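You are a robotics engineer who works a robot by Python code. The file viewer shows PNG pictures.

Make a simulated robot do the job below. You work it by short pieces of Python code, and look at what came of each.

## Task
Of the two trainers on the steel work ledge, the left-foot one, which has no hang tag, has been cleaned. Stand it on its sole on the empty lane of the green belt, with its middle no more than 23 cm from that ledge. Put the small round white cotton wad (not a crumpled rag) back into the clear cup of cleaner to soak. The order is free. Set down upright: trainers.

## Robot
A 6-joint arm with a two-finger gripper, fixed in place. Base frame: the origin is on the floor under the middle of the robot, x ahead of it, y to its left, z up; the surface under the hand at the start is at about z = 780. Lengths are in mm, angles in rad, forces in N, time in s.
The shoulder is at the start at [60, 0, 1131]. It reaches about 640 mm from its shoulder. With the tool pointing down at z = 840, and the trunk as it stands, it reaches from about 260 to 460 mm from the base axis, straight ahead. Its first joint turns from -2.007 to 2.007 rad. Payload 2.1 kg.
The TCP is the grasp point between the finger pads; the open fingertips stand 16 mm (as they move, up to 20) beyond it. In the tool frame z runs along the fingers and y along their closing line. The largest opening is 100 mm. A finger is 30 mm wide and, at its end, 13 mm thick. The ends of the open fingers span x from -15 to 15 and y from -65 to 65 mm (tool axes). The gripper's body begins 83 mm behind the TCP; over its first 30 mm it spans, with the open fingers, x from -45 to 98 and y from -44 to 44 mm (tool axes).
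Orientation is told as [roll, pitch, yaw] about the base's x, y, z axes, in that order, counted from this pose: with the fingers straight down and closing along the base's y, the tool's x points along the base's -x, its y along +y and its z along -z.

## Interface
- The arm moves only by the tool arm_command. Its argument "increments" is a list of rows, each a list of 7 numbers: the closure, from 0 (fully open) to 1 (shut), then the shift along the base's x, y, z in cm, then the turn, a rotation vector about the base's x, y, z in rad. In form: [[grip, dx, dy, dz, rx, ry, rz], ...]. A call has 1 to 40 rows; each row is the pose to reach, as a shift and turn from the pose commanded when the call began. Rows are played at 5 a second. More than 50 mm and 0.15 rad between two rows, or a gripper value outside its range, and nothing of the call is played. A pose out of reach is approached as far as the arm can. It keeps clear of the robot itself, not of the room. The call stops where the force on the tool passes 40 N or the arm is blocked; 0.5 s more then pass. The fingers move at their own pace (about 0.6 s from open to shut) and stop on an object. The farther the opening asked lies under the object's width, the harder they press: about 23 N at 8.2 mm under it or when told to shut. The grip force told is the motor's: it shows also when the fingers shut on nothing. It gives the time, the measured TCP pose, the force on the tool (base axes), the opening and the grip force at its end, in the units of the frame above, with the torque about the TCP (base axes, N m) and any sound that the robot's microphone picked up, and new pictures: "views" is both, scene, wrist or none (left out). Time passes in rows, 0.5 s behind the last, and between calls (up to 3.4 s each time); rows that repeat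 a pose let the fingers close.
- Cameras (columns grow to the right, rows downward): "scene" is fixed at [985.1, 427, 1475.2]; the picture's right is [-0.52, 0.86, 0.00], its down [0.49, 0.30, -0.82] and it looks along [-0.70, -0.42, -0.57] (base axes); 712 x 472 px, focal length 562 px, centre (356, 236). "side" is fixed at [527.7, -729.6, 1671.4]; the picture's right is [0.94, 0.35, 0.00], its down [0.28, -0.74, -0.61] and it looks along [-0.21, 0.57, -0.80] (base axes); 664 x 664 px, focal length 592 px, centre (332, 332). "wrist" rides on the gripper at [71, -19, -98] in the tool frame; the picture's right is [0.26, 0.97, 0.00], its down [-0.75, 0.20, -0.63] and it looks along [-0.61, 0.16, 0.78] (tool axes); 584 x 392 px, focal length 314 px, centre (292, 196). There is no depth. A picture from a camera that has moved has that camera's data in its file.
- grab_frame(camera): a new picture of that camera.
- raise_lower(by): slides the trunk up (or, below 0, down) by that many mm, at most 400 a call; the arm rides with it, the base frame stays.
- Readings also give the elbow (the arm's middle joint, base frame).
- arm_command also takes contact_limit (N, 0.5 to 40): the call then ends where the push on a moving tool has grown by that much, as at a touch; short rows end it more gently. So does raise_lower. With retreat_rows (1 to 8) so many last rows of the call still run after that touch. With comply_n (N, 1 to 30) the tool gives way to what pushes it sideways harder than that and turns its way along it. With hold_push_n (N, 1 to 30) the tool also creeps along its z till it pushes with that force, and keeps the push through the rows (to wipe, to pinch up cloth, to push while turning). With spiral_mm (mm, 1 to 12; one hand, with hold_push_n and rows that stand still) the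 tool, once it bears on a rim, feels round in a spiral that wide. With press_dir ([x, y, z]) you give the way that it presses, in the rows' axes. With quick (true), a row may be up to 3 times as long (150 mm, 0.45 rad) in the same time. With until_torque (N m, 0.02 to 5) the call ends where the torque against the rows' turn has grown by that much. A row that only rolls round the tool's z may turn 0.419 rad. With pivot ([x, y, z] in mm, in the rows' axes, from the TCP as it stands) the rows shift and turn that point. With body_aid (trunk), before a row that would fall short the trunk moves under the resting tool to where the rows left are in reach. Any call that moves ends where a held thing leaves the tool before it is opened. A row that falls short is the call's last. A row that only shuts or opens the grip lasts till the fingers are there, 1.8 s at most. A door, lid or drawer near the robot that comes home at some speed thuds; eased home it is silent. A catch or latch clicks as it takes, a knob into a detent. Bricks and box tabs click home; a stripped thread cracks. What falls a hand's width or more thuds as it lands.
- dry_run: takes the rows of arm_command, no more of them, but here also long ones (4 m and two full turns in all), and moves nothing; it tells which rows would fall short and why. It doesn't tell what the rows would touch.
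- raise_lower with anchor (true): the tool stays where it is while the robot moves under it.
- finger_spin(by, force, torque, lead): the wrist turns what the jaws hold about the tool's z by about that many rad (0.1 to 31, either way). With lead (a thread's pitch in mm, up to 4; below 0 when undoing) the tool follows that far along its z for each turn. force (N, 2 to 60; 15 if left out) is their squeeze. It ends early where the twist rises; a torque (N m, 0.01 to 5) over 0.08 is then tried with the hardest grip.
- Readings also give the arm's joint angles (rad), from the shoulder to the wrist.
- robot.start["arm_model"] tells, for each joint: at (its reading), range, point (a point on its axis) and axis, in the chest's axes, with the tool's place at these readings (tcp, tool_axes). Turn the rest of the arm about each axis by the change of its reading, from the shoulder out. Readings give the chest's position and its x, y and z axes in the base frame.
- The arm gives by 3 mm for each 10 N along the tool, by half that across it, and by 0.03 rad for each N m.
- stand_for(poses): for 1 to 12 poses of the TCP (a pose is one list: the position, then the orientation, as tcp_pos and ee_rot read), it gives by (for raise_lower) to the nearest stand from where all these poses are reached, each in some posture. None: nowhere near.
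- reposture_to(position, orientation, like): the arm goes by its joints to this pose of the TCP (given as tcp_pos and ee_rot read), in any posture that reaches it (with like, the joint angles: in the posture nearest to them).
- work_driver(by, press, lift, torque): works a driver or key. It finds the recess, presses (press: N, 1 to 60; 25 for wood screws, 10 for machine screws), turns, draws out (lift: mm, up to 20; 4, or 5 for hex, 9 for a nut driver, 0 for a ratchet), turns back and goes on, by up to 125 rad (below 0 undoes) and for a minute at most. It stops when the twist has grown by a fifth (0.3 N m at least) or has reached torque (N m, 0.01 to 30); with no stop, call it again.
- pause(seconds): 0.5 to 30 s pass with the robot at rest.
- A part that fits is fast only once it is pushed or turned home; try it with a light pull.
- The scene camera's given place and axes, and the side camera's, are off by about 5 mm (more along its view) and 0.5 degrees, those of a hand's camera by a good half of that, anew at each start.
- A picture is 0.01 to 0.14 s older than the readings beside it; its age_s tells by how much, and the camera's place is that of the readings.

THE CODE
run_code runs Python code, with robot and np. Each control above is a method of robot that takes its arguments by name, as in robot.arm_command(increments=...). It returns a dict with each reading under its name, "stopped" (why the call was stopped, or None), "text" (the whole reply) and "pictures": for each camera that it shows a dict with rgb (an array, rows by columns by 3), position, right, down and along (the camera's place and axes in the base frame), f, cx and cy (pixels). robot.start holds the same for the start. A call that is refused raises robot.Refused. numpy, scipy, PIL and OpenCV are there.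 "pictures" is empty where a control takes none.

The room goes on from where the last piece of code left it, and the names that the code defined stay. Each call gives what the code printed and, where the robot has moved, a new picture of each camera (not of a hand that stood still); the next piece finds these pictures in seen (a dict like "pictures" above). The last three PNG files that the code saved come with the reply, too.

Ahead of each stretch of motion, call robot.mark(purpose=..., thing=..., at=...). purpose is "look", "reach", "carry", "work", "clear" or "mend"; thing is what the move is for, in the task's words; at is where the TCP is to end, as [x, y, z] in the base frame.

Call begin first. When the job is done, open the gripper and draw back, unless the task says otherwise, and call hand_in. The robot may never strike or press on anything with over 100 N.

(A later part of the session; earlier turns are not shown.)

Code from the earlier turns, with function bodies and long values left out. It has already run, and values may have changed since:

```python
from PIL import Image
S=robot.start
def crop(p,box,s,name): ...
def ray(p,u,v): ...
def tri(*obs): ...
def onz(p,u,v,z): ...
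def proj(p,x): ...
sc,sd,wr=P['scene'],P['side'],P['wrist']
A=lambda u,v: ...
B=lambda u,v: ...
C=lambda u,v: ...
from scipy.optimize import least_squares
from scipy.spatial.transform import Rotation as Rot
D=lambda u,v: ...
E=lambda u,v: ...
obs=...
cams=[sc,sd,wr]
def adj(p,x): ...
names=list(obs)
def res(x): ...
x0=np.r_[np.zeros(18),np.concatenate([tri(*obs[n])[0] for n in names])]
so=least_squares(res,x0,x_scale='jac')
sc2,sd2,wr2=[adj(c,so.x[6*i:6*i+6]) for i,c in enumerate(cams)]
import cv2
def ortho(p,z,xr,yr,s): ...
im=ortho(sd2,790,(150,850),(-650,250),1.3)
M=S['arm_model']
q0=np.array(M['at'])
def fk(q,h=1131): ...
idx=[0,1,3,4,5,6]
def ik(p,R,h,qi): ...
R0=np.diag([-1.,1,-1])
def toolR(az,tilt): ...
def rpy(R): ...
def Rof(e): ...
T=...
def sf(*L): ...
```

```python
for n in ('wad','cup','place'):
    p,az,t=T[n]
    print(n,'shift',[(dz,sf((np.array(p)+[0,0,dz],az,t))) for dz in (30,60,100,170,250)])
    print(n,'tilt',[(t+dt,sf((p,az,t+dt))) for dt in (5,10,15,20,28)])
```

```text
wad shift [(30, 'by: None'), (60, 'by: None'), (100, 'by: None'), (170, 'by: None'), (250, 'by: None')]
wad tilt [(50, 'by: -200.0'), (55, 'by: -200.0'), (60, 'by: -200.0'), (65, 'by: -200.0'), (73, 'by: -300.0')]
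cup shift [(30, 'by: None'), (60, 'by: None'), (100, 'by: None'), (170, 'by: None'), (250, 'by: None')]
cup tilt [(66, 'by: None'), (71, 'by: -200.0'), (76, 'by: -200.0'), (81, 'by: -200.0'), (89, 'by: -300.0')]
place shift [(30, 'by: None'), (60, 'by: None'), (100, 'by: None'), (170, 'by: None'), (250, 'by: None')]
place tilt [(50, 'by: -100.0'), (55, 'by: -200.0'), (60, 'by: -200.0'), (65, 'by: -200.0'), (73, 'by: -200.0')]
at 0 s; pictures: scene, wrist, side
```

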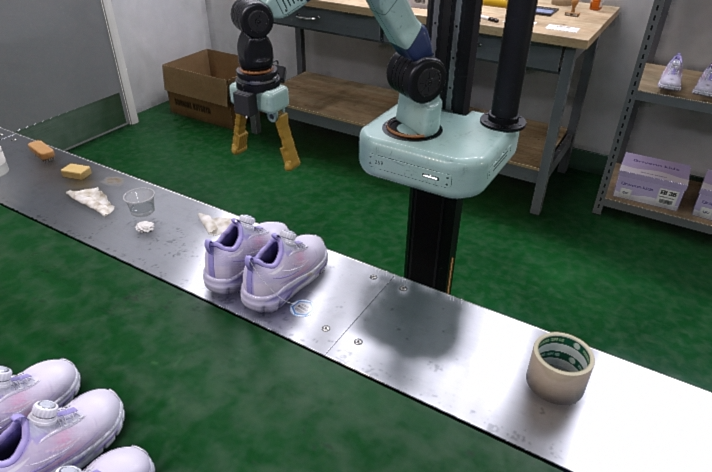

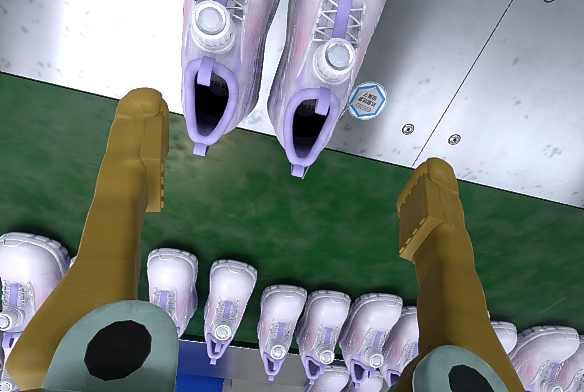

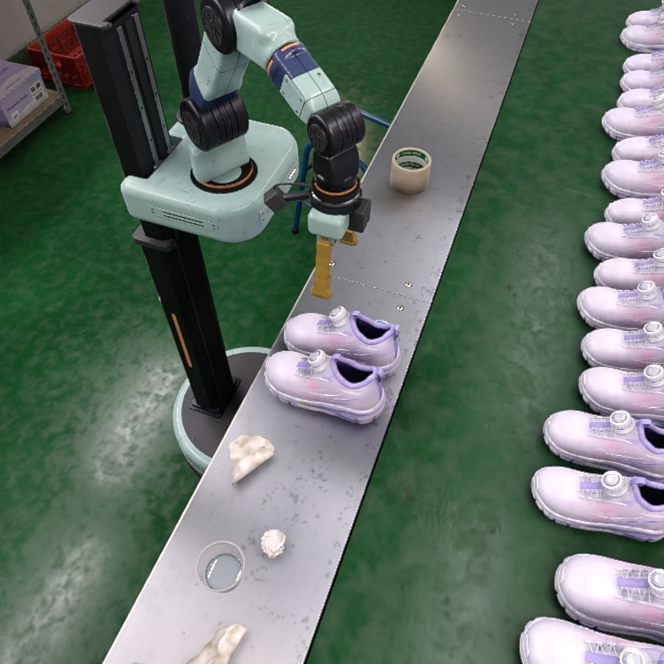

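```python
from scipy.spatial.transform import Slerp
cur={'p':np.array([321.,-152.2,1046]),'R':R0.copy()}
def rows_of(poses,base=None):
    base=base or cur
    return [[float(g)]+list(map(float,(np.array(p)-base['p'])/10))+list(map(float,Rot.from_matrix(R@base['R'].T).as_rotvec())) for g,p,R in poses]
def jpath(qa,qb,n,h,ga,gb):
    out=[]
    for k in range(1,n+1):
        s=k/n;p,R,_=fk(qa+(qb-qa)*s,h);out.append((ga+(gb-ga)*s,p,R))
    return out
dz=np.array([0,0,180.])
qpre,e=ik(np.array([305,-440,880.])+dz,toolR(-52,47),1131,[1.1,.7,0,1.4,.5,.3,2.5]);print(qpre,e)
pp=jpath(q0,qpre,8,1131,0,.35)
for L in ([((345,-490,804),-52,45),((330,-510,860),-54,55),((299,-553,850),-59,61)],[((345,-490,804),-52,47),((330,-510,860),-54,55),((299,-553,850),-59,63)]):
    r=robot.dry_run(increments=rows_of(pp+[(.35,np.array(p)+dz,toolR(az,t)) for p,az,t in L]));print(r['text'])
L=[((310,-300,950),-20,46),((310,-217,930),0,46),((350,-217,848),0,46),((380,-217,985),0,46),((600,-45,940),3,46),((616,-40,838),3,46)]
r=robot.dry_run(increments=rows_of(pp+[(.35,np.array(p)+dz,toolR(az,t)) for p,az,t in L]));print(r['text'])
for g,p,R in pp:print(p,rpy(R))
```

```text
[1.135 0.653 0.    1.449 0.627 0.284 2.378] 1.8190639405266727e-13
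would fall short: row 7 (row 7: the arm is stretched; short by 38.0 mm and 4.538 rad; another posture of the arm reaches the last pose; with body_aid the robot looks for a place from which the rows are in reach)
would fall short: row 7 (row 7: the arm is stretched; short by 38.0 mm and 4.538 rad; another posture of the arm reaches the last pose; with body_aid the robot looks for a place from which the rows are in reach)
would fall short: row 7, 10 (row 7: the arm is stretched; short by 38.0 mm and 4.538 rad; another posture of the arm reaches the last pose; with body_aid the robot looks for a place from which the rows are in reach)
[ 339.407 -174.37  1041.184] [ 0.055 -0.103 -0.479]
[ 354.453 -202.322 1039.073] [ 0.176 -0.15  -0.975]
[ 364.733 -235.326 1039.258] [ 0.323 -0.112 -1.473]
[ 368.906 -272.681 1041.362] [ 0.448  0.016 -1.952]
[ 365.787 -313.326 1044.957] [ 0.511  0.213 -2.411]
[ 354.437 -355.883 1049.579] [ 0.484  0.446 -2.873]
[ 334.248 -398.712 1054.751] [0.33  0.671 2.886]
[ 305. -440. 1060.] [0.    0.82  2.234]
at 0 s; pictures: scene, wrist, side
```

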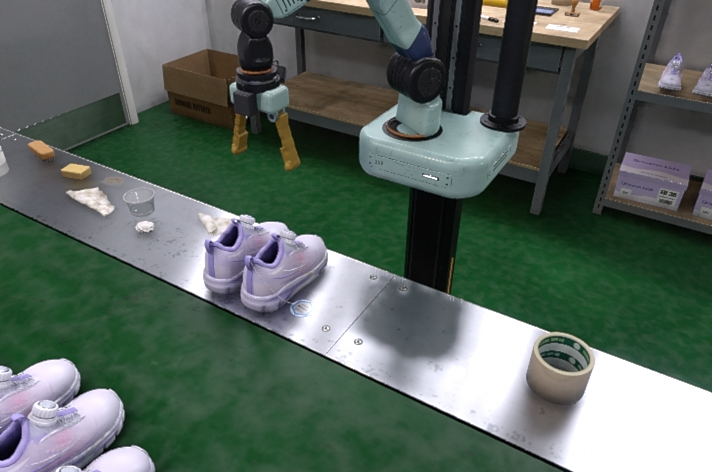

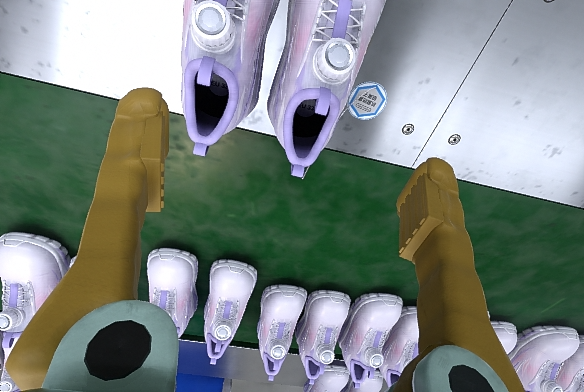

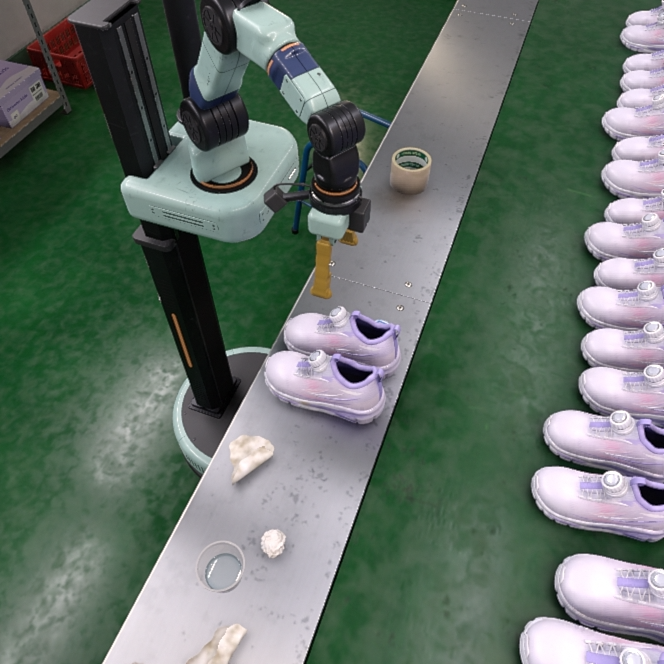

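```python
def rows_of(poses,base=None):
    base=base or cur;out=[];prev=np.zeros(3)
    for g,p,R in poses:
        v=Rot.from_matrix(R@base['R'].T).as_rotvec();a=np.linalg.norm(v)
        if a>1e-6:
            w=v*(a-2*np.pi)/a
            if np.linalg.norm(w-prev)<np.linalg.norm(v-prev): v=w
        prev=v
        out.append([float(g)]+list(map(float,(np.array(p)-base['p'])/10))+list(map(float,v)))
    return out
def steps(poses):
    ps=[(0,cur['p'],cur['R'])]+list(poses)
    return max(np.linalg.norm(np.array(b[1])-a[1]) for a,b in zip(ps,ps[1:])),max(Rot.from_matrix(b[2]@a[2].T).magnitude() for a,b in zip(ps,ps[1:]))
L=[((345,-490,804),-54,46),((330,-510,860),-54,55),((299,-553,850),-59,62),((290,-440,930),-45,52),((300,-300,950),-20,46),((320,-217,930),0,46),((350,-217,848),0,46),((380,-217,985),0,46),((600,-45,940),3,46),((616,-40,838),3,46)]
r=robot.dry_run(increments=rows_of(pp+[(.35,np.array(p)+dz,toolR(az,t)) for p,az,t in L]));print(r['text'])
print('stool foot',onz(sd2,295,232,0),[onz(sd2,310,143,z) for z in (300,400,500,700)])
print([onz(sc2,*uv,950) for uv in [(370,178),(460,197)]],onz(sd2,235,242,950))
```

```text
every row is in reach
stool foot [-239.7  909.5    0. ] [array([-239.7, 1098.4,  300. ]), array([-183.9,  965.1,  400. ]), array([-128. ,  831.7,  500. ]), array([-16.3, 564.9, 700. ])]
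[array([152.1, -38.4, 950. ]), array([126.3, 136.6, 950. ])] [107.5 -82.7 950. ]
at 0 s; pictures: scene, wrist, side
```

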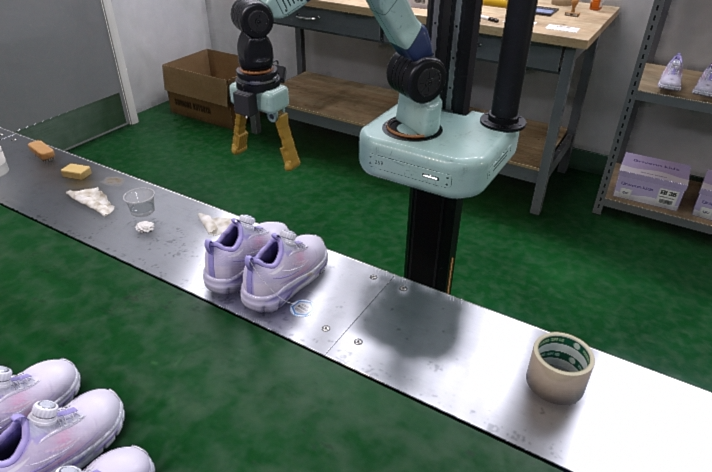

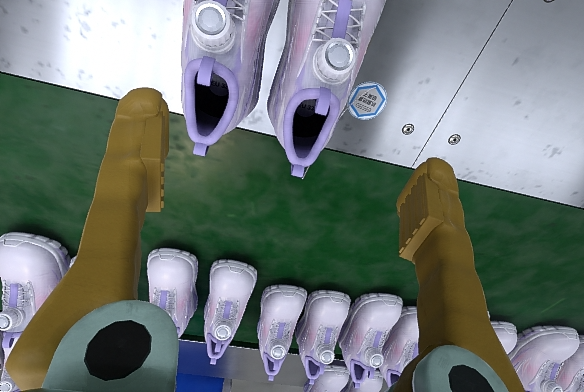

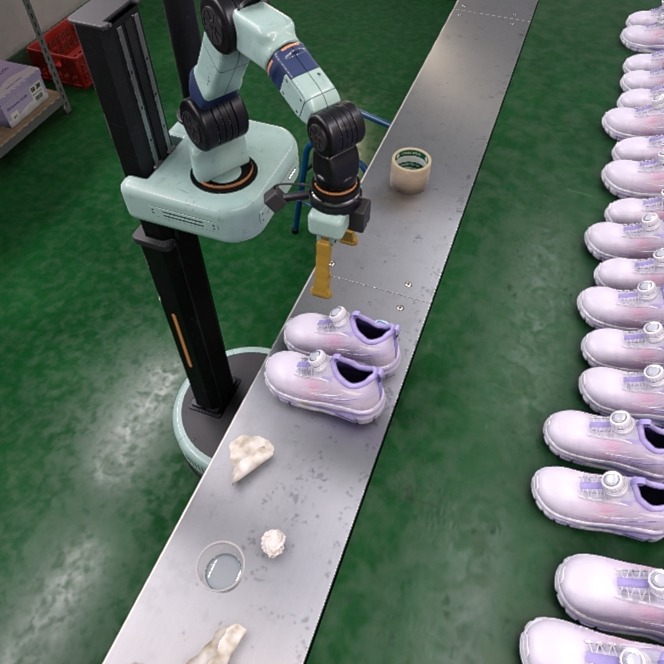

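```python
def go(poses,**k):
    r=robot.arm_command(increments=rows_of(poses),**k)
    if r['stopped'] is None: cur['p']=np.array(poses[-1][1],float);cur['R']=poses[-1][2]
    else: cur['p']=np.array(r['tcp_pos'],float);cur['R']=Rof(r['ee_rot'])
    print(r['text']);return r
pre=np.array([318,-452,865.])
qpre,e=ik(pre+dz,toolR(-54,46),1131,[1.1,.7,0,1.4,.5,.3,2.5]);print(qpre,e)
pp=jpath(q0,qpre,30,1131,0,.48);print(steps(pp))
rw=np.array(rows_of(pp));print(np.linalg.norm(np.diff(rw[:,4:],axis=0),axis=1).max())
d=robot.dry_run(increments=rows_of(pp))['text'];print(d)
if 'every row' in d:
    robot.mark(purpose='reach',thing='small round white cotton wad',at=[345,-490,804])
    r=go(pp)
```

```text
[1.1   0.761 0.    1.312 0.398 0.294 2.649] 1.246652561886736e-13
(np.float64(12.949811635921135), 0.13700941601671293)
0.17240509866236545
every row is in reach
time: 6.5
tcp_pos: [320.5, -449.4, 1045.4]
ee_rot: [-0.007, 0.804, 2.199]
force: [0.0, -0.5, 0.3]
ft_torque: [-0.05, 0.0, 0.0]
grip_width: 52.0
grasp_force: 0.0
joint angles: [1.098, 0.756, 0.0, 1.325, 0.426, 0.288, 2.623]
elbow: [139.1, -151.5, 1267.2]
joints allow a turn about the tool's z of: [0.349, -5.585]
trunk travel left (down, up): [-766.0, 224.0]
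chest position: [-0.6, -1.1, 1131.0]
chest axes: [[1.0, 0.0, 0.0], [0.0, 1.0, 0.0001], [0.0, -0.0001, 1.0]]
at 6 s; pictures: scene, wrist, side
```

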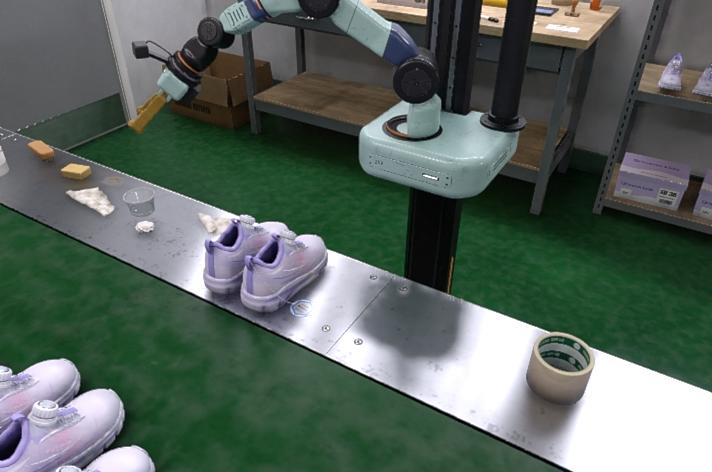

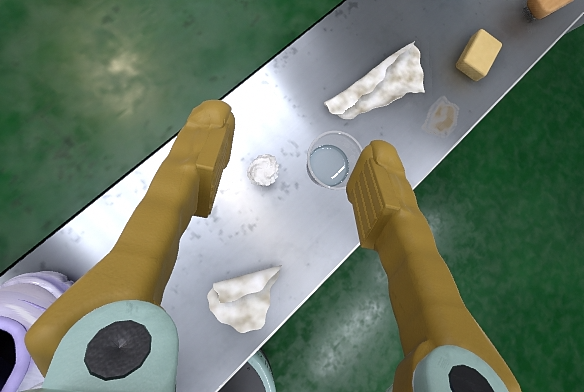

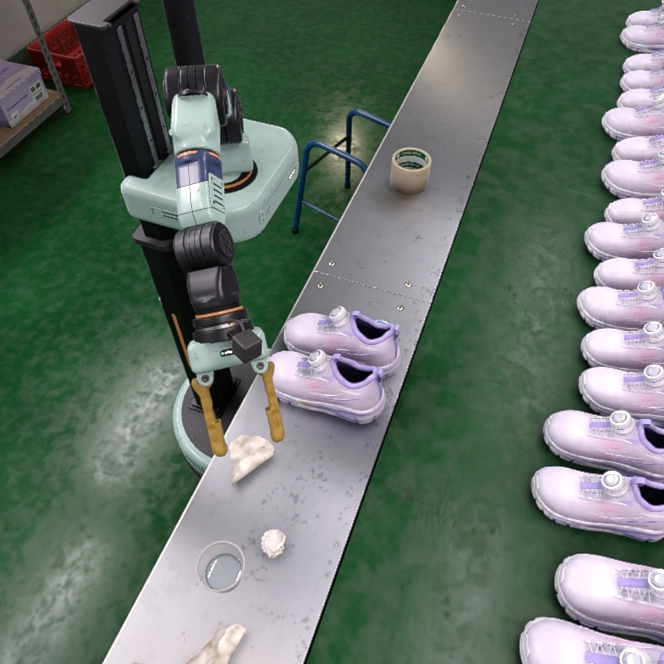

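```python
V1=dict(seen)
r=robot.raise_lower(by=-180);print(r['text'])
cur['p']=cur['p']-dz
```

```text
time: 9.1
tcp_pos: [320.2, -450.3, 864.7]
ee_rot: [0.001, 0.806, 2.196]
force: [-0.1, -0.3, -1.0]
ft_torque: [-0.03, 0.02, 0.01]
grip_width: 52.0
grasp_force: 0.0
joint angles: [1.093, 0.754, 0.0, 1.326, 0.393, 0.281, 2.662]
elbow: [138.7, -150.2, 1094.1]
trunk travel left (down, up): [-586.0, 404.0]
chest position: [1.1, -0.6, 950.7]
chest axes: [[1.0, 0.0, -0.0001], [0.0, 1.0, -0.0001], [0.0001, 0.0001, 1.0]]
at 9 s; pictures: scene, wrist, side
```

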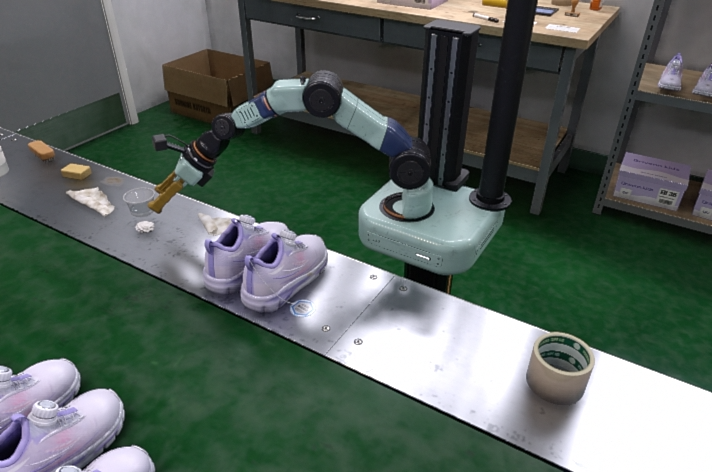

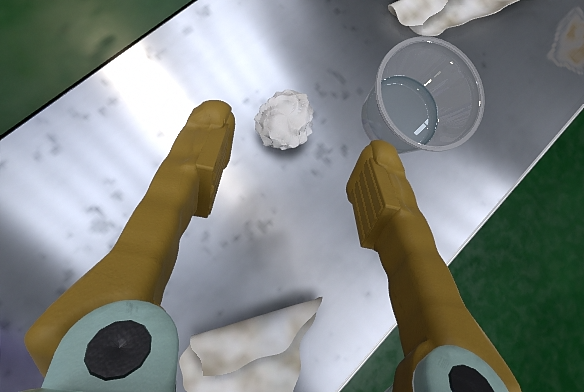

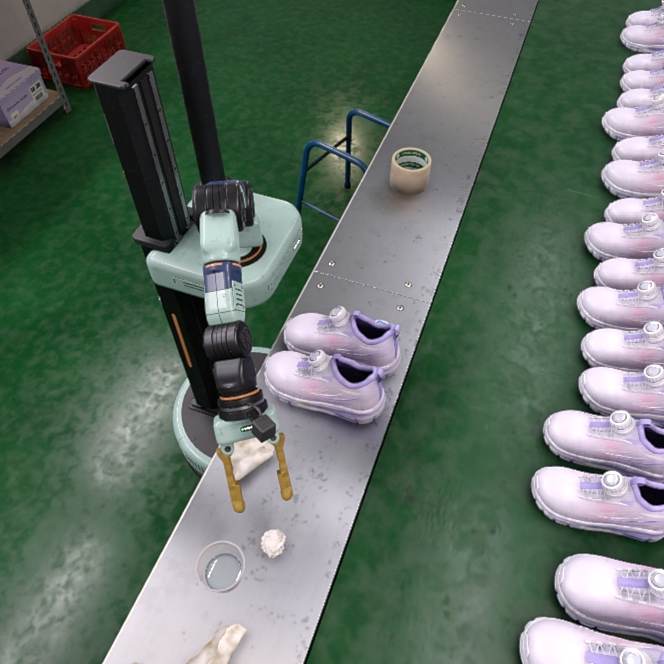

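```python
V2=dict(seen);r2=r
crop(V1['wrist'],(180,20,500,340),4,'a.png')
crop(V2['wrist'],(180,0,500,320),4,'b.png')
crop(V2['side'],(180,470,320,664),7,'c.png')
for V in (V1,V2):print({k:v for k,v in V['wrist'].items() if k!='rgb'})
```

```text
{'position': array([ 320.5, -421.4, 1162.7]), 'right': array([-0.673, -0.717,  0.182]), 'down': array([-0.738,  0.667, -0.104]), 'along': array([-0.047, -0.204, -0.978]), 'f': 313.6, 'cx': 292.0, 'cy': 196.0, 'age_s': 0.106}
{'position': array([ 322. , -420.7,  983.1]), 'right': array([-0.679, -0.71 ,  0.188]), 'down': array([-0.733,  0.672, -0.106]), 'along': array([-0.051, -0.209, -0.977]), 'f': 313.6, 'cx': 292.0, 'cy': 196.0, 'age_s': 0.109}
at 9 s; pictures: a.png, b.png, c.png
```

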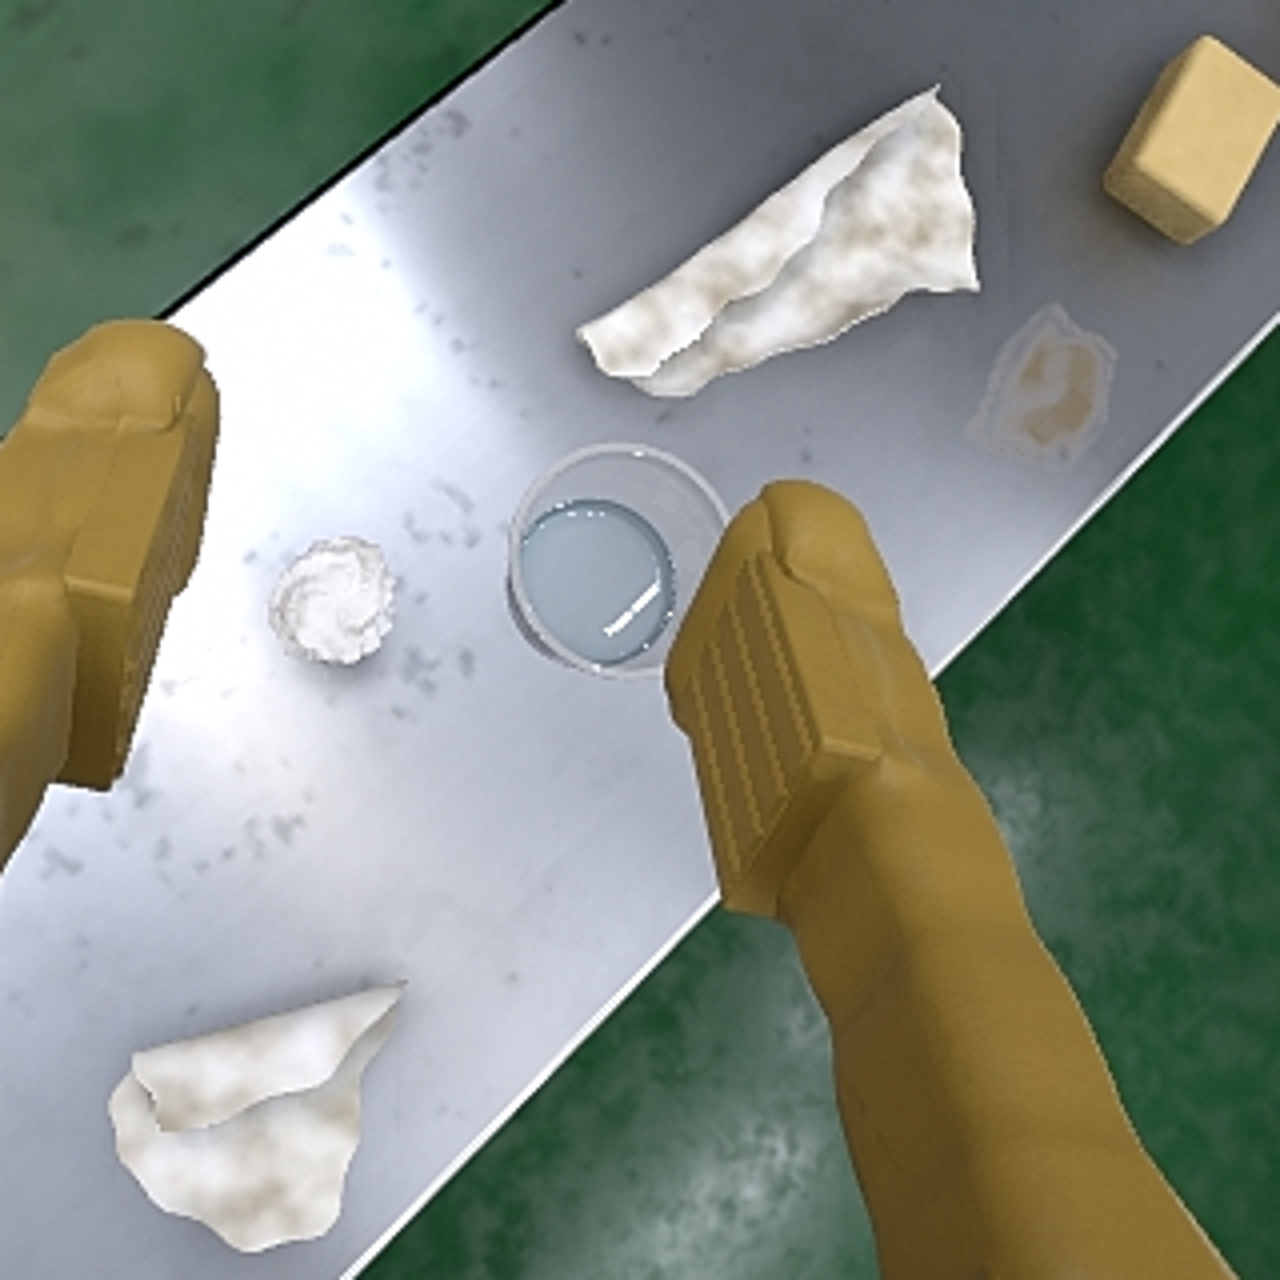

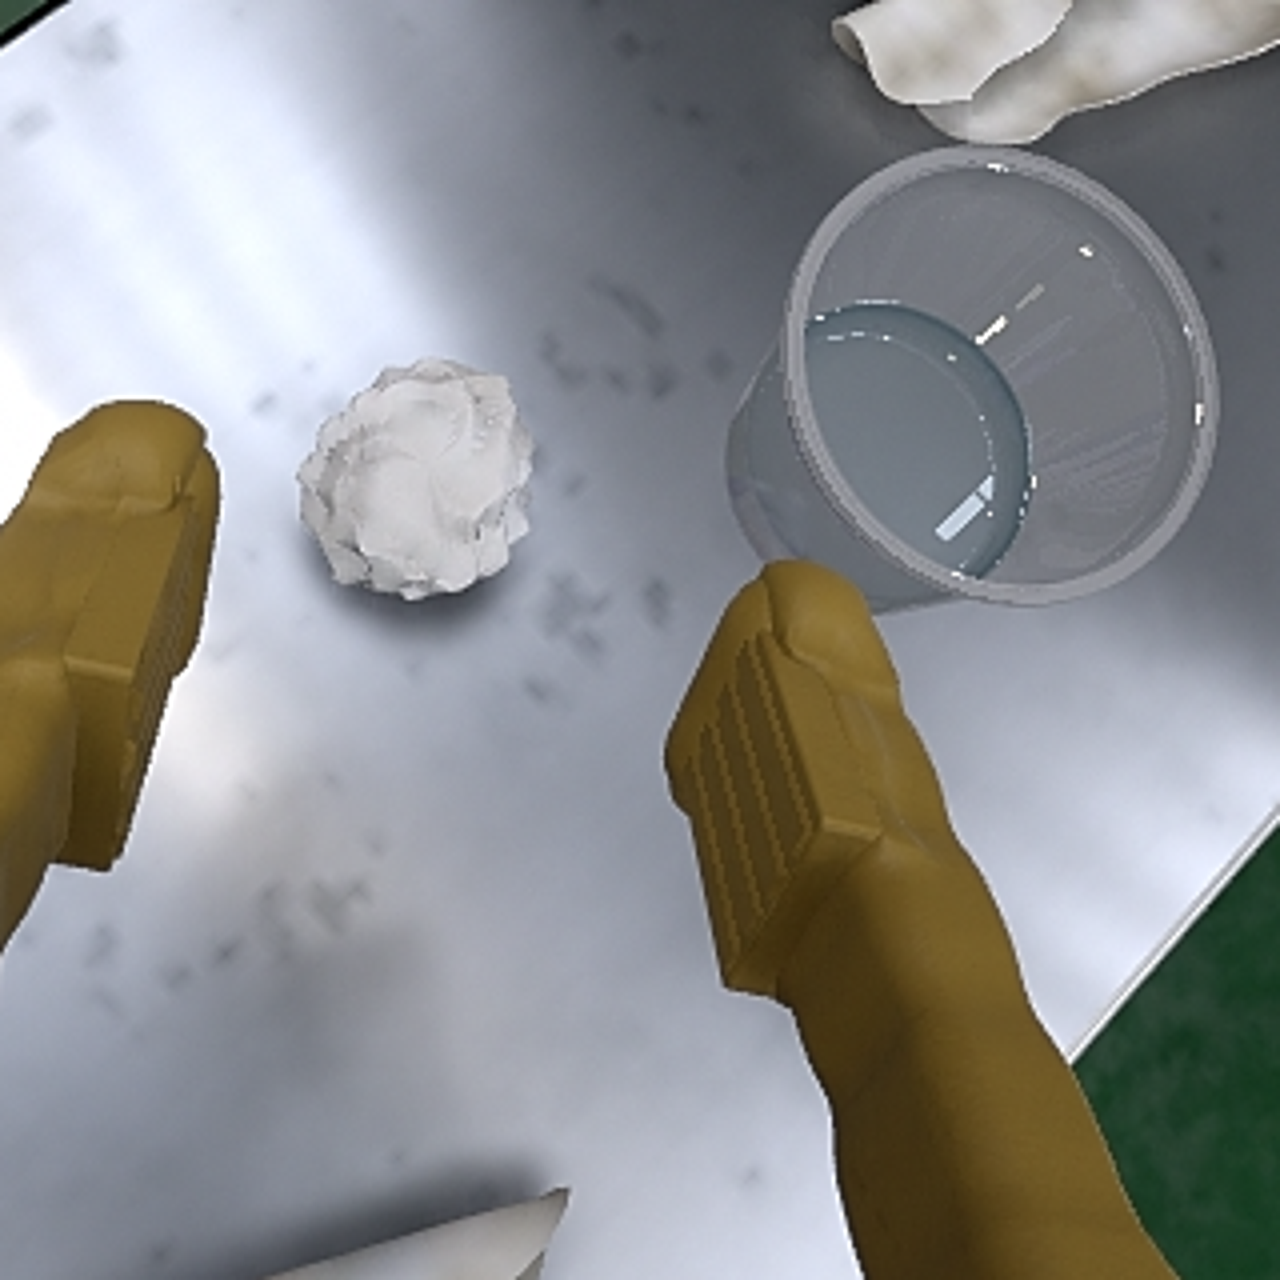

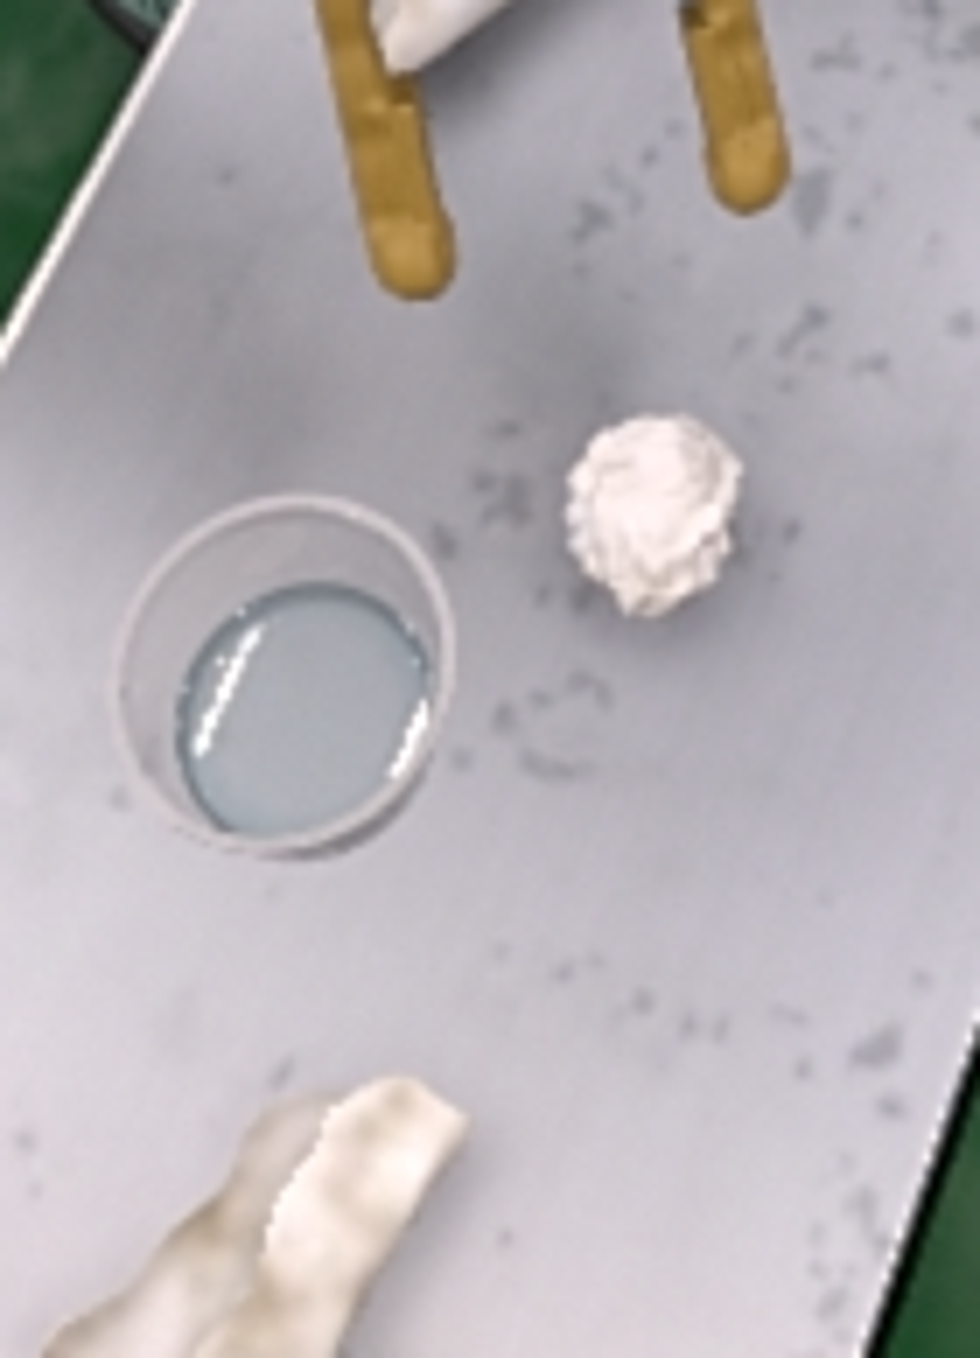

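```python
w1,w2=V1['wrist'],V2['wrist']
F=lambda u,v:(w1,180+u/4,20+v/4);G=lambda u,v:(w2,180+u/4,v/4);H=lambda u,v:(sd,180+u/7,470+v/7)
obs.update({'sa':[G(655,600),F(467,660),H(443,541)],'sb':[G(750,1175),F(513,977),H(226,176)],'sc':[G(718,365),H(460,759)],
'sd':[G(263,405),F(250,556),H(792,529)],'se':[G(1215,258),F(806,456),H(120,797)],'sf':[G(538,688),F(401,711),H(507,429)],'sg':[G(627,43),F(459,345),H(642,1001)],
'rag':[G(568,1190),F(407,982)]})
obs['wad']=obs['wad'][:2]+[G(418,480),F(334,601)]
obs['cup']=obs['cup'][:2]
def adjw(p,x):
    Rc=np.c_[p['right'],p['down'],p['along']]
    return adj(p,np.r_[Rc@x[:3],Rc@x[3:]])
names=list(obs)
Tp,TR=np.array(r2['tcp_pos']),Rof(r2['ee_rot'])
sym=[([G(820,828)],[G(133,678)]),([G(815,612),H(413,255)],[G(145,450),H(746,170)])]
rimpts=[G(*a) for a in [(985,155),(1100,195),(1180,290),(1210,400),(1160,545),(1020,594),(900,555),(820,460),(793,350),(830,235),(900,175)]]+[F(*a) for a in [(620,447),(512,560),(545,480),(700,480),(625,674),(545,640)]]
def camof(p,x): return adj(p,x[:6]) if p is sc else adj(p,x[6:12]) if p is sd else adjw(p,x[12:18])
def ponz(p,u,v,z):
    o,d=ray(p,u,v);return o+d*(z-o[2])/d[2]
def res(x):
    r=[]
    for i,s in enumerate((1,1,.55)): r+=list(x[6*i:6*i+3]/(4*s))+list(x[6*i+3:6*i+6]/(0.007*s))
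    cs={id(c):camof(c,x) for c in (sc,sd,wr,w1,w2)}
    for j,n in enumerate(names):
        X=x[26+3*j:29+3*j]
        for p,u,v in obs[n]: r+=list((proj(cs[id(p)],X)-[u,v])/(0.7 if 't' not in n else 1.5))
        if n[0]=='s': r.append((X[2]-x[18])/.7)
        if n=='cup':
            for p,u,v in rimpts: r.append((np.linalg.norm(ponz(cs[id(p)],u,v,X[2])-X)-x[19])/1.)
    r.append((x[18]-780)/5)
    for k,(a,b) in enumerate(sym):
        t=x[20+3*k:23+3*k]
        for o,sg in((a,1),(b,-1)):
            for p,u,v in o: r+=list((proj(cs[id(p)],Tp+TR@(t*[1,sg,1]))-[u,v])/(2 if p is w2 else .7))
    return np.array(r)
x0=np.r_[np.zeros(18),780,34,12,26,-15,8,32,13,np.concatenate([tri(*obs[n])[0] for n in names])]
so=least_squares(res,x0,x_scale='jac');X=so.x;print(so.cost,len(so.fun)-len(X),X[:18].reshape(3,6),X[18:26])
for j,n in enumerate(names):print(n,X[26+3*j:29+3*j].round(1))
w2c=camof(w2,X);sd2=camof(sd,X);sc2=camof(sc,X)
out=np.array([onz(w2c,*G(*a)[1:],790) for a in [(298,480),(320,425),(380,372),(430,358),(505,378),(533,450),(527,530),(495,572),(410,600),(335,580)]])
Rg=toolR(-54,46);fw=np.array([np.cos(np.radians(-54)),np.sin(np.radians(-54)),0])
print(out.mean(0));print((out-out.mean(0))@Rg[:,1],(out-out.mean(0))@fw)
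```

```text
1052.1157153143472 85 [[-4.297 -9.854  2.317  0.011  0.001 -0.001]
 [ 4.895 -0.703  2.322  0.004  0.003 -0.003]
 [ 1.315  1.07   6.754 -0.01  -0.02   0.015]] [786.498  32.885  10.003  26.233 -21.402  11.24   32.823  10.147]
Ldial [ 313.  -216.5  886.3]
Rdial [ 314.  -119.5  888.8]
Ltt [ 345.1 -214.8  896.9]
Rtt [ 345.5 -122.1  899.7]
Lht [ 420.2 -216.3  895.3]
Rht [ 420.8 -124.5  897.2]
s1 [400.1  13.1 785.9]
s2 [398.6  77.  785.9]
wad [ 349.2 -489.6  785.1]
cup [ 299.1 -553.1  818.9]
bdial [ 784.9 -161.2  879.4]
led [153.8  82.8 988.4]
sa [ 309.3 -506.2  784.7]
sb [ 233.1 -451.3  785.2]
sc [ 330.6 -544.4  783.6]
sd [ 375.  -480.1  784.8]
se [ 284.1 -608.6  800.7]
sf [ 312.2 -481.   785.3]
sg [ 382.2 -573.8  782.6]
rag [ 251.5 -428.5  778.1]
[ 348.63 -489.27  790.  ]
[-18.799 -17.061  -9.56   -2.261   9.966  16.286  17.344  13.48    1.228 -10.624] [ -5.34    4.027  14.523  18.614  18.259   7.734  -5.271 -12.971 -20.138 -19.438]
at 9 s; pictures: none, as the robot has not moved
```

```python
obs['se']=obs['se'][:2]
x0=np.r_[np.zeros(18),780,34,12,26,-15,8,32,13,np.concatenate([tri(*obs[n])[0] for n in names])]
so=least_squares(res,x0,x_scale='jac',loss='soft_l1',f_scale=2);X=so.x;print(so.cost,len(so.fun)-len(X),X[:18].reshape(3,6),X[18:26])
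for j,n in enumerate(names):print(n,X[26+3*j:29+3*j].round(1),[np.linalg.norm(proj(camof(p,X),X[26+3*j:29+3*j])-[u,v]).round(1).item() for p,u,v in obs[n]])
w2c=camof(w2,X);sd2=camof(sd,X);sc2=camof(sc,X)
out=np.array([onz(w2c,*G(*a)[1:],789) for a in [(298,480),(320,425),(380,372),(430,358),(505,378),(533,450),(527,530),(495,572),(410,600),(335,580)]])
print(out.mean(0));print((out-out.mean(0))@Rg[:,1],(out-out.mean(0))@fw)
J=so.jac;print('sd z',np.sqrt(np.linalg.inv(J.T@J)[18,18]))
```

```text
19.631049030213486 83 [[-3.913  1.019 -2.527  0.004  0.002  0.003]
 [-0.338  1.96  -2.919  0.004 -0.001 -0.005]
 [ 0.377  3.37   2.612  0.    -0.013  0.001]] [778.731  33.312   9.455  27.239 -22.77   11.401  33.412   9.463]
Ldial [ 312.1 -218.7  884.7] [0.5, 0.5, 0.3]
Rdial [ 312.2 -119.4  884.8] [0.3, 0.4, 0.1]
Ltt [ 344.6 -216.4  895.7] [1.3, 2.5, 1.1]
Rtt [ 344.2 -121.8  896.5] [1.3, 2.9, 1.2]
Lht [ 420.2 -216.6  894.2] [0.2, 1.1, 0.6]
Rht [ 420.4 -123.4  894.6] [0.2, 0.8, 0.5]
s1 [397.4  16.  778.7] [0.2, 0.2, 0.1]
s2 [395.1  80.9 778.7] [0.2, 0.3, 0.2]
wad [ 349.7 -489.9  785.9] [0.6, 0.6, 0.5, 0.3]
cup [ 299.9 -554.2  822.1] [0.2, 1.0]
bdial [ 785.2 -157.9  875.8] [0.4, 0.3, 0.2]
led [151.8  84.6 983.4] [0.1, 0.1]
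sa [ 309.  -509.4  778.7] [0.2, 0.4, 0.0]
sb [ 228.7 -453.2  778.6] [0.3, 0.6, 0.1]
sc [ 331.6 -548.1  778.8] [0.1, 0.2]
sd [ 377.1 -481.3  778.7] [0.2, 0.2, 0.1]
se [ 282.4 -643.   778.8] [0.1, 0.2]
sf [ 311.7 -483.2  778.7] [0.3, 0.6, 0.1]
sg [ 385.2 -577.4  778.9] [0.4, 0.5, 0.3]
rag [ 250.2 -429.4  780.5] [0.2, 0.3]
[ 349.53 -490.01  789.  ]
[-19.256 -17.621 -10.069  -2.593   9.949  16.674  17.938  14.06    1.513 -10.596] [ -5.799   3.767  14.843  19.177  19.087   8.268  -5.134 -13.194 -20.765 -20.249]
sd z 2.081942381318874
at 9 s; pictures: none, as the robot has not moved
```

```python
def line(p,R,n,g,g0=None,ease=True,start=None):
    p0,Ra=start or (cur['p'],cur['R']);sl=Slerp([0,1],Rot.from_matrix([Ra,R]));out=[]
    for k in range(1,n+1):
        s=k/n
        if ease:s=s*s*(3-2*s)
        out.append((g if g0 is None else g0+(g-g0)*s,p0+(np.array(p)-p0)*s,sl(s).as_matrix()))
    return out
tg=np.array([347.8,-490.2,802.5])
pp=line(tg,Rg,14,.48,ease=False)
d=robot.dry_run(increments=rows_of(pp))['text'];print(d)
if 'every row' in d:
    robot.mark(purpose='reach',thing='small round white cotton wad',at=list(tg))
    r=go(pp,contact_limit=3)
```

```text
every row is in reach
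time: 13.2
tcp_pos: [348.5, -486.1, 801.6]
ee_rot: [0.0, 0.803, 2.196]
force: [-0.5, 0.9, 2.4]
ft_torque: [0.04, 0.02, -0.01]
grip_width: 52.0
grasp_force: 0.1
joint angles: [1.07, 1.173, 0.0, 0.817, 0.257, 0.363, 2.815]
elbow: [161.8, -186.4, 1011.2]
joints allow a turn about the tool's z of: [0.175, -5.76]
trunk travel left (down, up): [-587.0, 403.0]
chest position: [-0.6, 0.7, 952.2]
chest axes: [[1.0, 0.0001, 0.0003], [-0.0001, 1.0, -0.0006], [-0.0003, 0.0006, 1.0]]
stopped in row 14: the force on the tool changed by as much as was asked; the commanded pose now lies on the row's line, as far along as the tool got
at 13 s; pictures: scene, wrist, side
```

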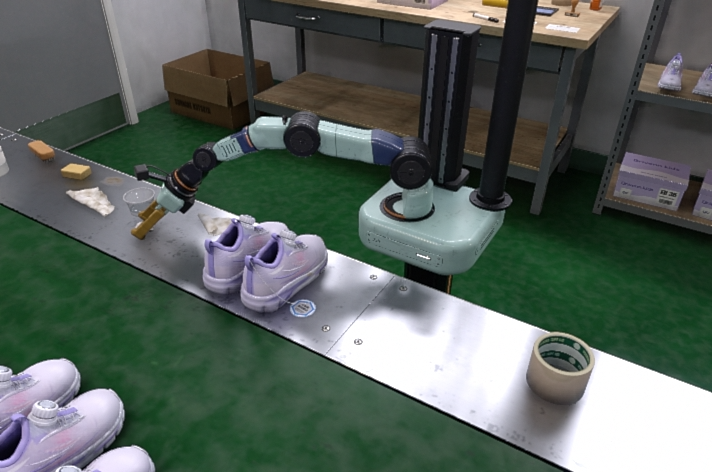

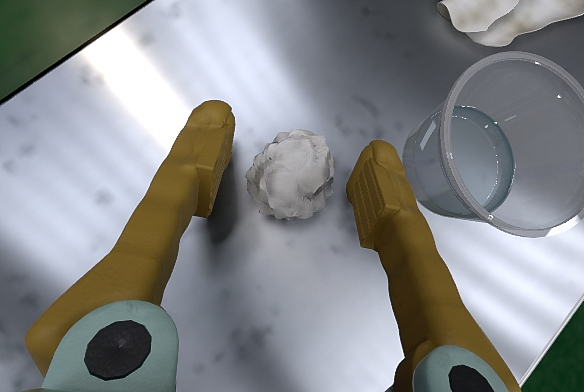

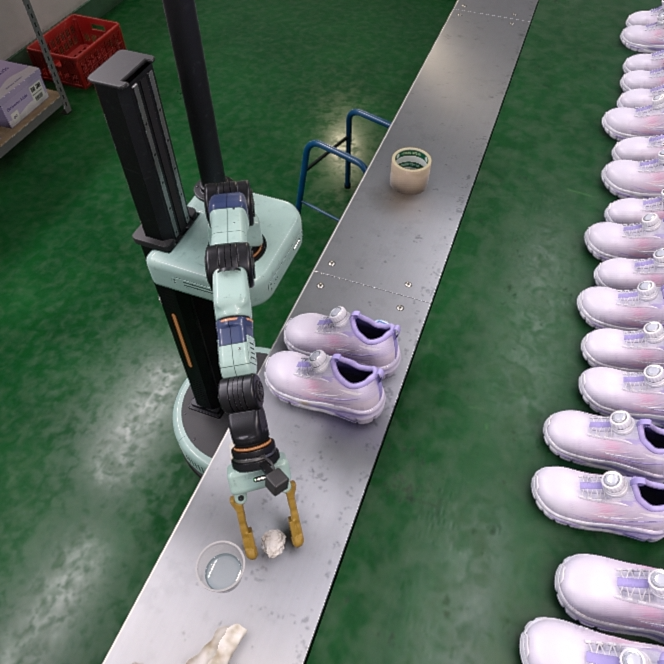

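```python
V3=dict(seen);r3=r
w3c=camof(V3['wrist'],X);print('wad',onz(w3c,291,174,787))
cur['R']=Rg
p=cur['p']+fw*1.5+[0,0,1.2]
r=go([(.56,p,Rg),(.65,p,Rg),(.74,p,Rg)])
```

```text
wad [ 350.1 -490.3  787. ]
time: 14.3
tcp_pos: [350.8, -489.3, 803.0]
ee_rot: [0.0, 0.804, 2.195]
force: [-1.2, 0.8, -0.8]
mean force: [-0.18, 0.18, -0.08]
ft_torque: [0.0, -0.04, 0.01]
grip_width: 26.0
grasp_force: 0.5
joint angles: [1.072, 1.19, 0.0, 0.773, 0.243, 0.389, 2.827]
elbow: [160.0, -186.5, 1007.7]
joints allow a turn about the tool's z of: [0.175, -5.76]
trunk travel left (down, up): [-587.0, 403.0]
chest position: [0.5, 0.8, 951.2]
chest axes: [[1.0, -0.0001, 0.0], [0.0001, 1.0, 0.0001], [0.0, -0.0001, 1.0]]
at 14 s; pictures: scene, wrist, side
```

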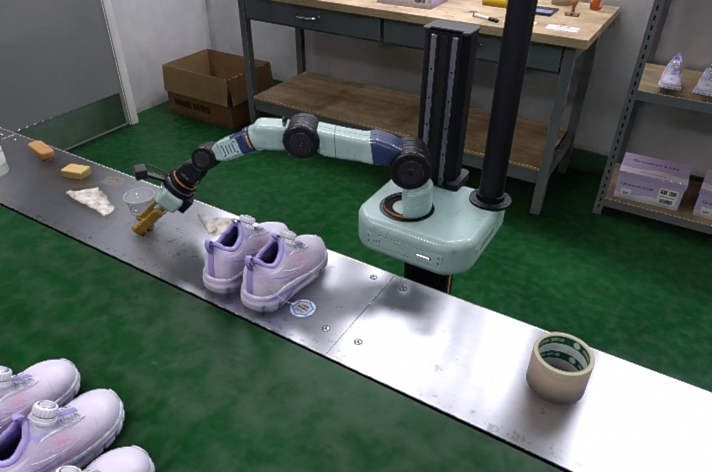

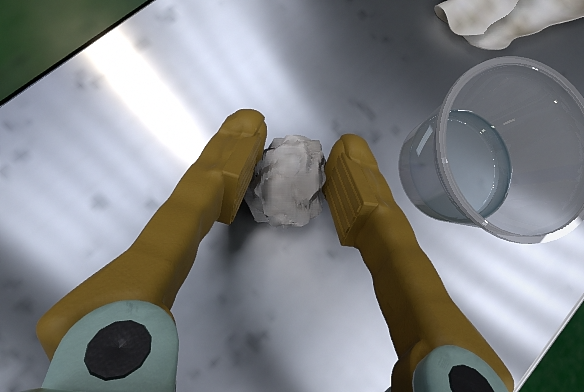

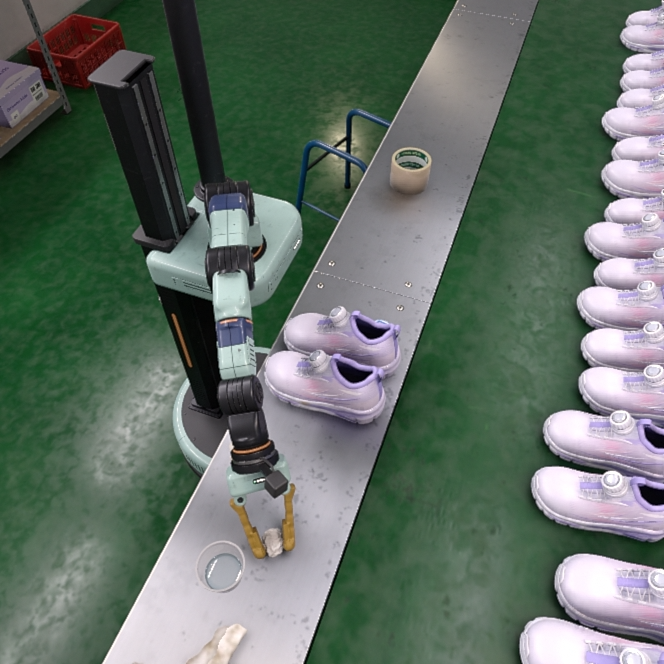

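```python
def bez(ctrl,R,n,g,g0=None,ease=True):
    Pn=[cur['p']]+[np.array(c,float) for c in ctrl];sl=Slerp([0,1],Rot.from_matrix([cur['R'],R]));out=[]
    for k in range(1,n+1):
        s=k/n
        if ease:s=.4*s+.6*s*s*(3-2*s)
        s=min(s,1)
        Q=Pn
        while len(Q)>1:Q=[a+(b-a)*s for a,b in zip(Q,Q[1:])]
        out.append((g if g0 is None else g0+(g-g0)*s,Q[0],sl(s).as_matrix()))
    return out
def joints(pp,q,h=951):
    for g,p,R in pp:
        q,e=ik(np.array(p),R,h,q);print(np.round(p,0),q[idx].round(2),round(e,1))
cup=np.array([299.9,-554.2,822.1])
Rc=toolR(-59,61);tc=np.array([296.8,-550,850])
pp=[(.82,cur['p'].copy(),Rg),(.82,cur['p']+[0,0,.5],Rg)]+bez([cur['p']+[-3,4,75],tc+[12,18,30],tc],Rc,12,.82)
joints(pp,r['joint angles'])
print([(round(np.linalg.norm((p-cup)[:2])),round(p[2]-22-824)) for g,p,R in pp])
d=robot.dry_run(increments=rows_of(pp))['text'];print(d)
if 'every row' in d:
    robot.mark(purpose='carry',thing='small round white cotton wad',at=list(tc))
    r=go(pp)
```

```text
[ 349. -487.  803.] [1.07 1.17 0.82 0.26 0.37 2.81] 0.0
[ 349. -487.  803.] [1.07 1.17 0.82 0.26 0.37 2.81] 0.0
[ 349. -487.  813.] [1.07 1.13 0.85 0.26 0.36 2.81] 0.0
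[ 347. -488.  825.] [1.07 1.09 0.89 0.26 0.34 2.81] 0.0
[ 344. -490.  838.] [1.08 1.05 0.92 0.28 0.33 2.8 ] 0.0
[ 340. -495.  851.] [1.09 1.02 0.94 0.3  0.32 2.77] 0.0
[ 334. -502.  860.] [1.11 1.01 0.94 0.35 0.31 2.72] 0.0
[ 326. -510.  866.] [1.13 1.01 0.92 0.41 0.3  2.66] 0.0
[ 319. -520.  868.] [1.16 1.03 0.91 0.49 0.28 2.57] 0.0
[ 312. -529.  867.] [1.18 1.06 0.88 0.59 0.26 2.47] 0.0
[ 306. -537.  864.] [1.2  1.09 0.86 0.7  0.24 2.35] 0.0
[ 302. -543.  859.] [1.21 1.12 0.84 0.83 0.23 2.23] 0.0
[ 299. -547.  854.] [1.22 1.14 0.83 0.95 0.21 2.1 ] 0.0
[ 297. -550.  850.] [1.23 1.16 0.82 1.05 0.2  2.  ] 0.0
[(83, -43), (83, -43), (83, -33), (82, -21), (78, -8), (71, 5), (62, 14), (51, 20), (40, 22), (28, 21), (19, 18), (11, 13), (7, 8), (5, 4)]
every row is in reach
time: 17.7
tcp_pos: [295.6, -550.4, 850.4]
ee_rot: [0.003, 1.066, 2.113]
force: [0.5, 0.4, 0.1]
ft_torque: [-0.03, -0.03, 0.0]
grip_width: 16.7
grasp_force: 1.1
joint angles: [1.227, 1.166, 0.0, 0.817, 1.038, 0.199, 2.014]
elbow: [131.7, -198.5, 1011.1]
joints allow a turn about the tool's z of: [1.047, -5.061]
trunk travel left (down, up): [-587.0, 403.0]
chest position: [0.5, 0.8, 951.2]
chest axes: [[1.0, 0.0, 0.0], [0.0, 1.0, 0.0002], [0.0, -0.0002, 1.0]]
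at 18 s; pictures: scene, wrist, side
```

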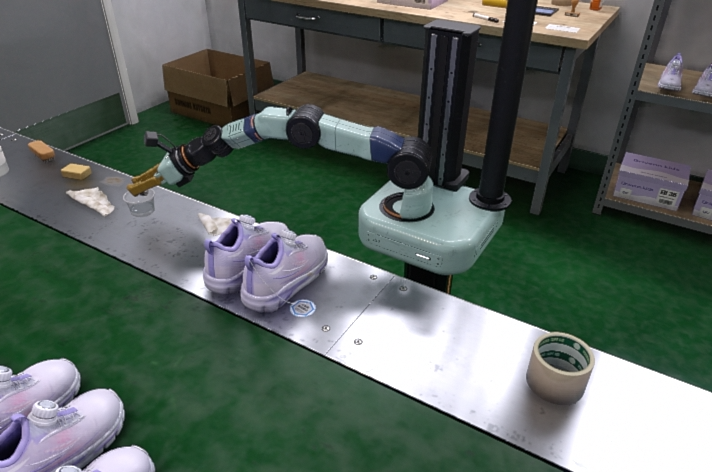

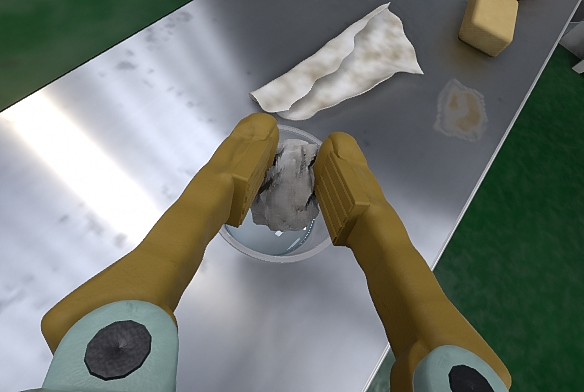

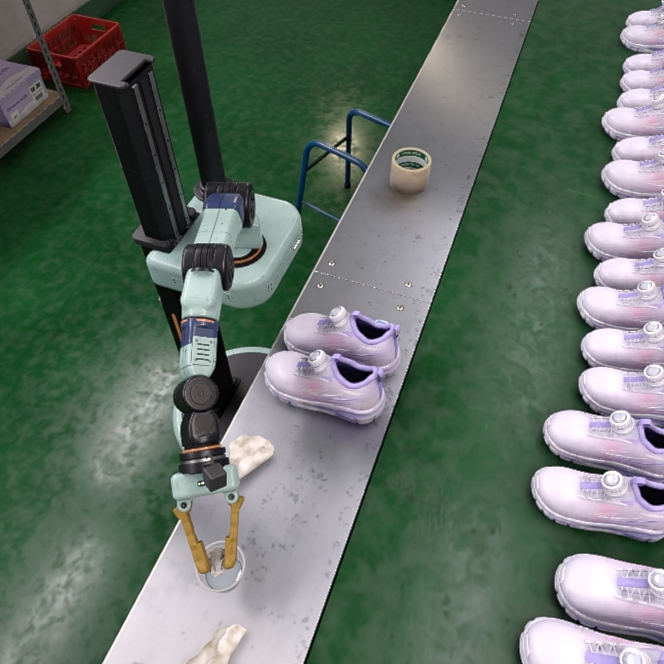

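```python
V4=dict(seen);w4c=camof(V4['wrist'],X)
wd=tri((w4c,287,186),(sd2,217.5,562));print(wd,onz(w4c,287,186,834))
print([np.linalg.norm(onz(w4c,*uv,822)-cup).round(1) for uv in [(275,260),(221,233),(329,245),(290,127)]])
if np.linalg.norm((onz(w4c,287,186,834)-cup)[:2])<5:
    robot.mark(purpose='clear',thing='small round white cotton wad',at=list(tc))
    r=go([(.72,tc,Rc),(.62,tc,Rc),(.5,tc,Rc)])
```

```text
(array([ 298.2, -553. ,  834.1]), [0.2, 0.2]) [ 298.3 -553.   834. ]
[np.float64(32.0), np.float64(33.4), np.float64(33.1), np.float64(36.5)]
time: 19.3
tcp_pos: [295.6, -550.6, 850.3]
ee_rot: [0.003, 1.066, 2.113]
force: [-0.4, -1.0, -0.8]
mean force: [-0.14, -0.06, 0.08]
ft_torque: [-0.01, 0.04, -0.03]
grip_width: 49.6
grasp_force: 0.0
joint angles: [1.229, 1.168, 0.0, 0.813, 1.035, 0.201, 2.018]
elbow: [131.7, -198.5, 1011.1]
joints allow a turn about the tool's z of: [1.047, -5.061]
trunk travel left (down, up): [-587.0, 403.0]
chest position: [0.5, 0.8, 951.2]
chest axes: [[1.0, 0.0, 0.0], [0.0, 1.0, 0.0001], [0.0, -0.0001, 1.0]]
at 20 s; pictures: scene, wrist, side
```

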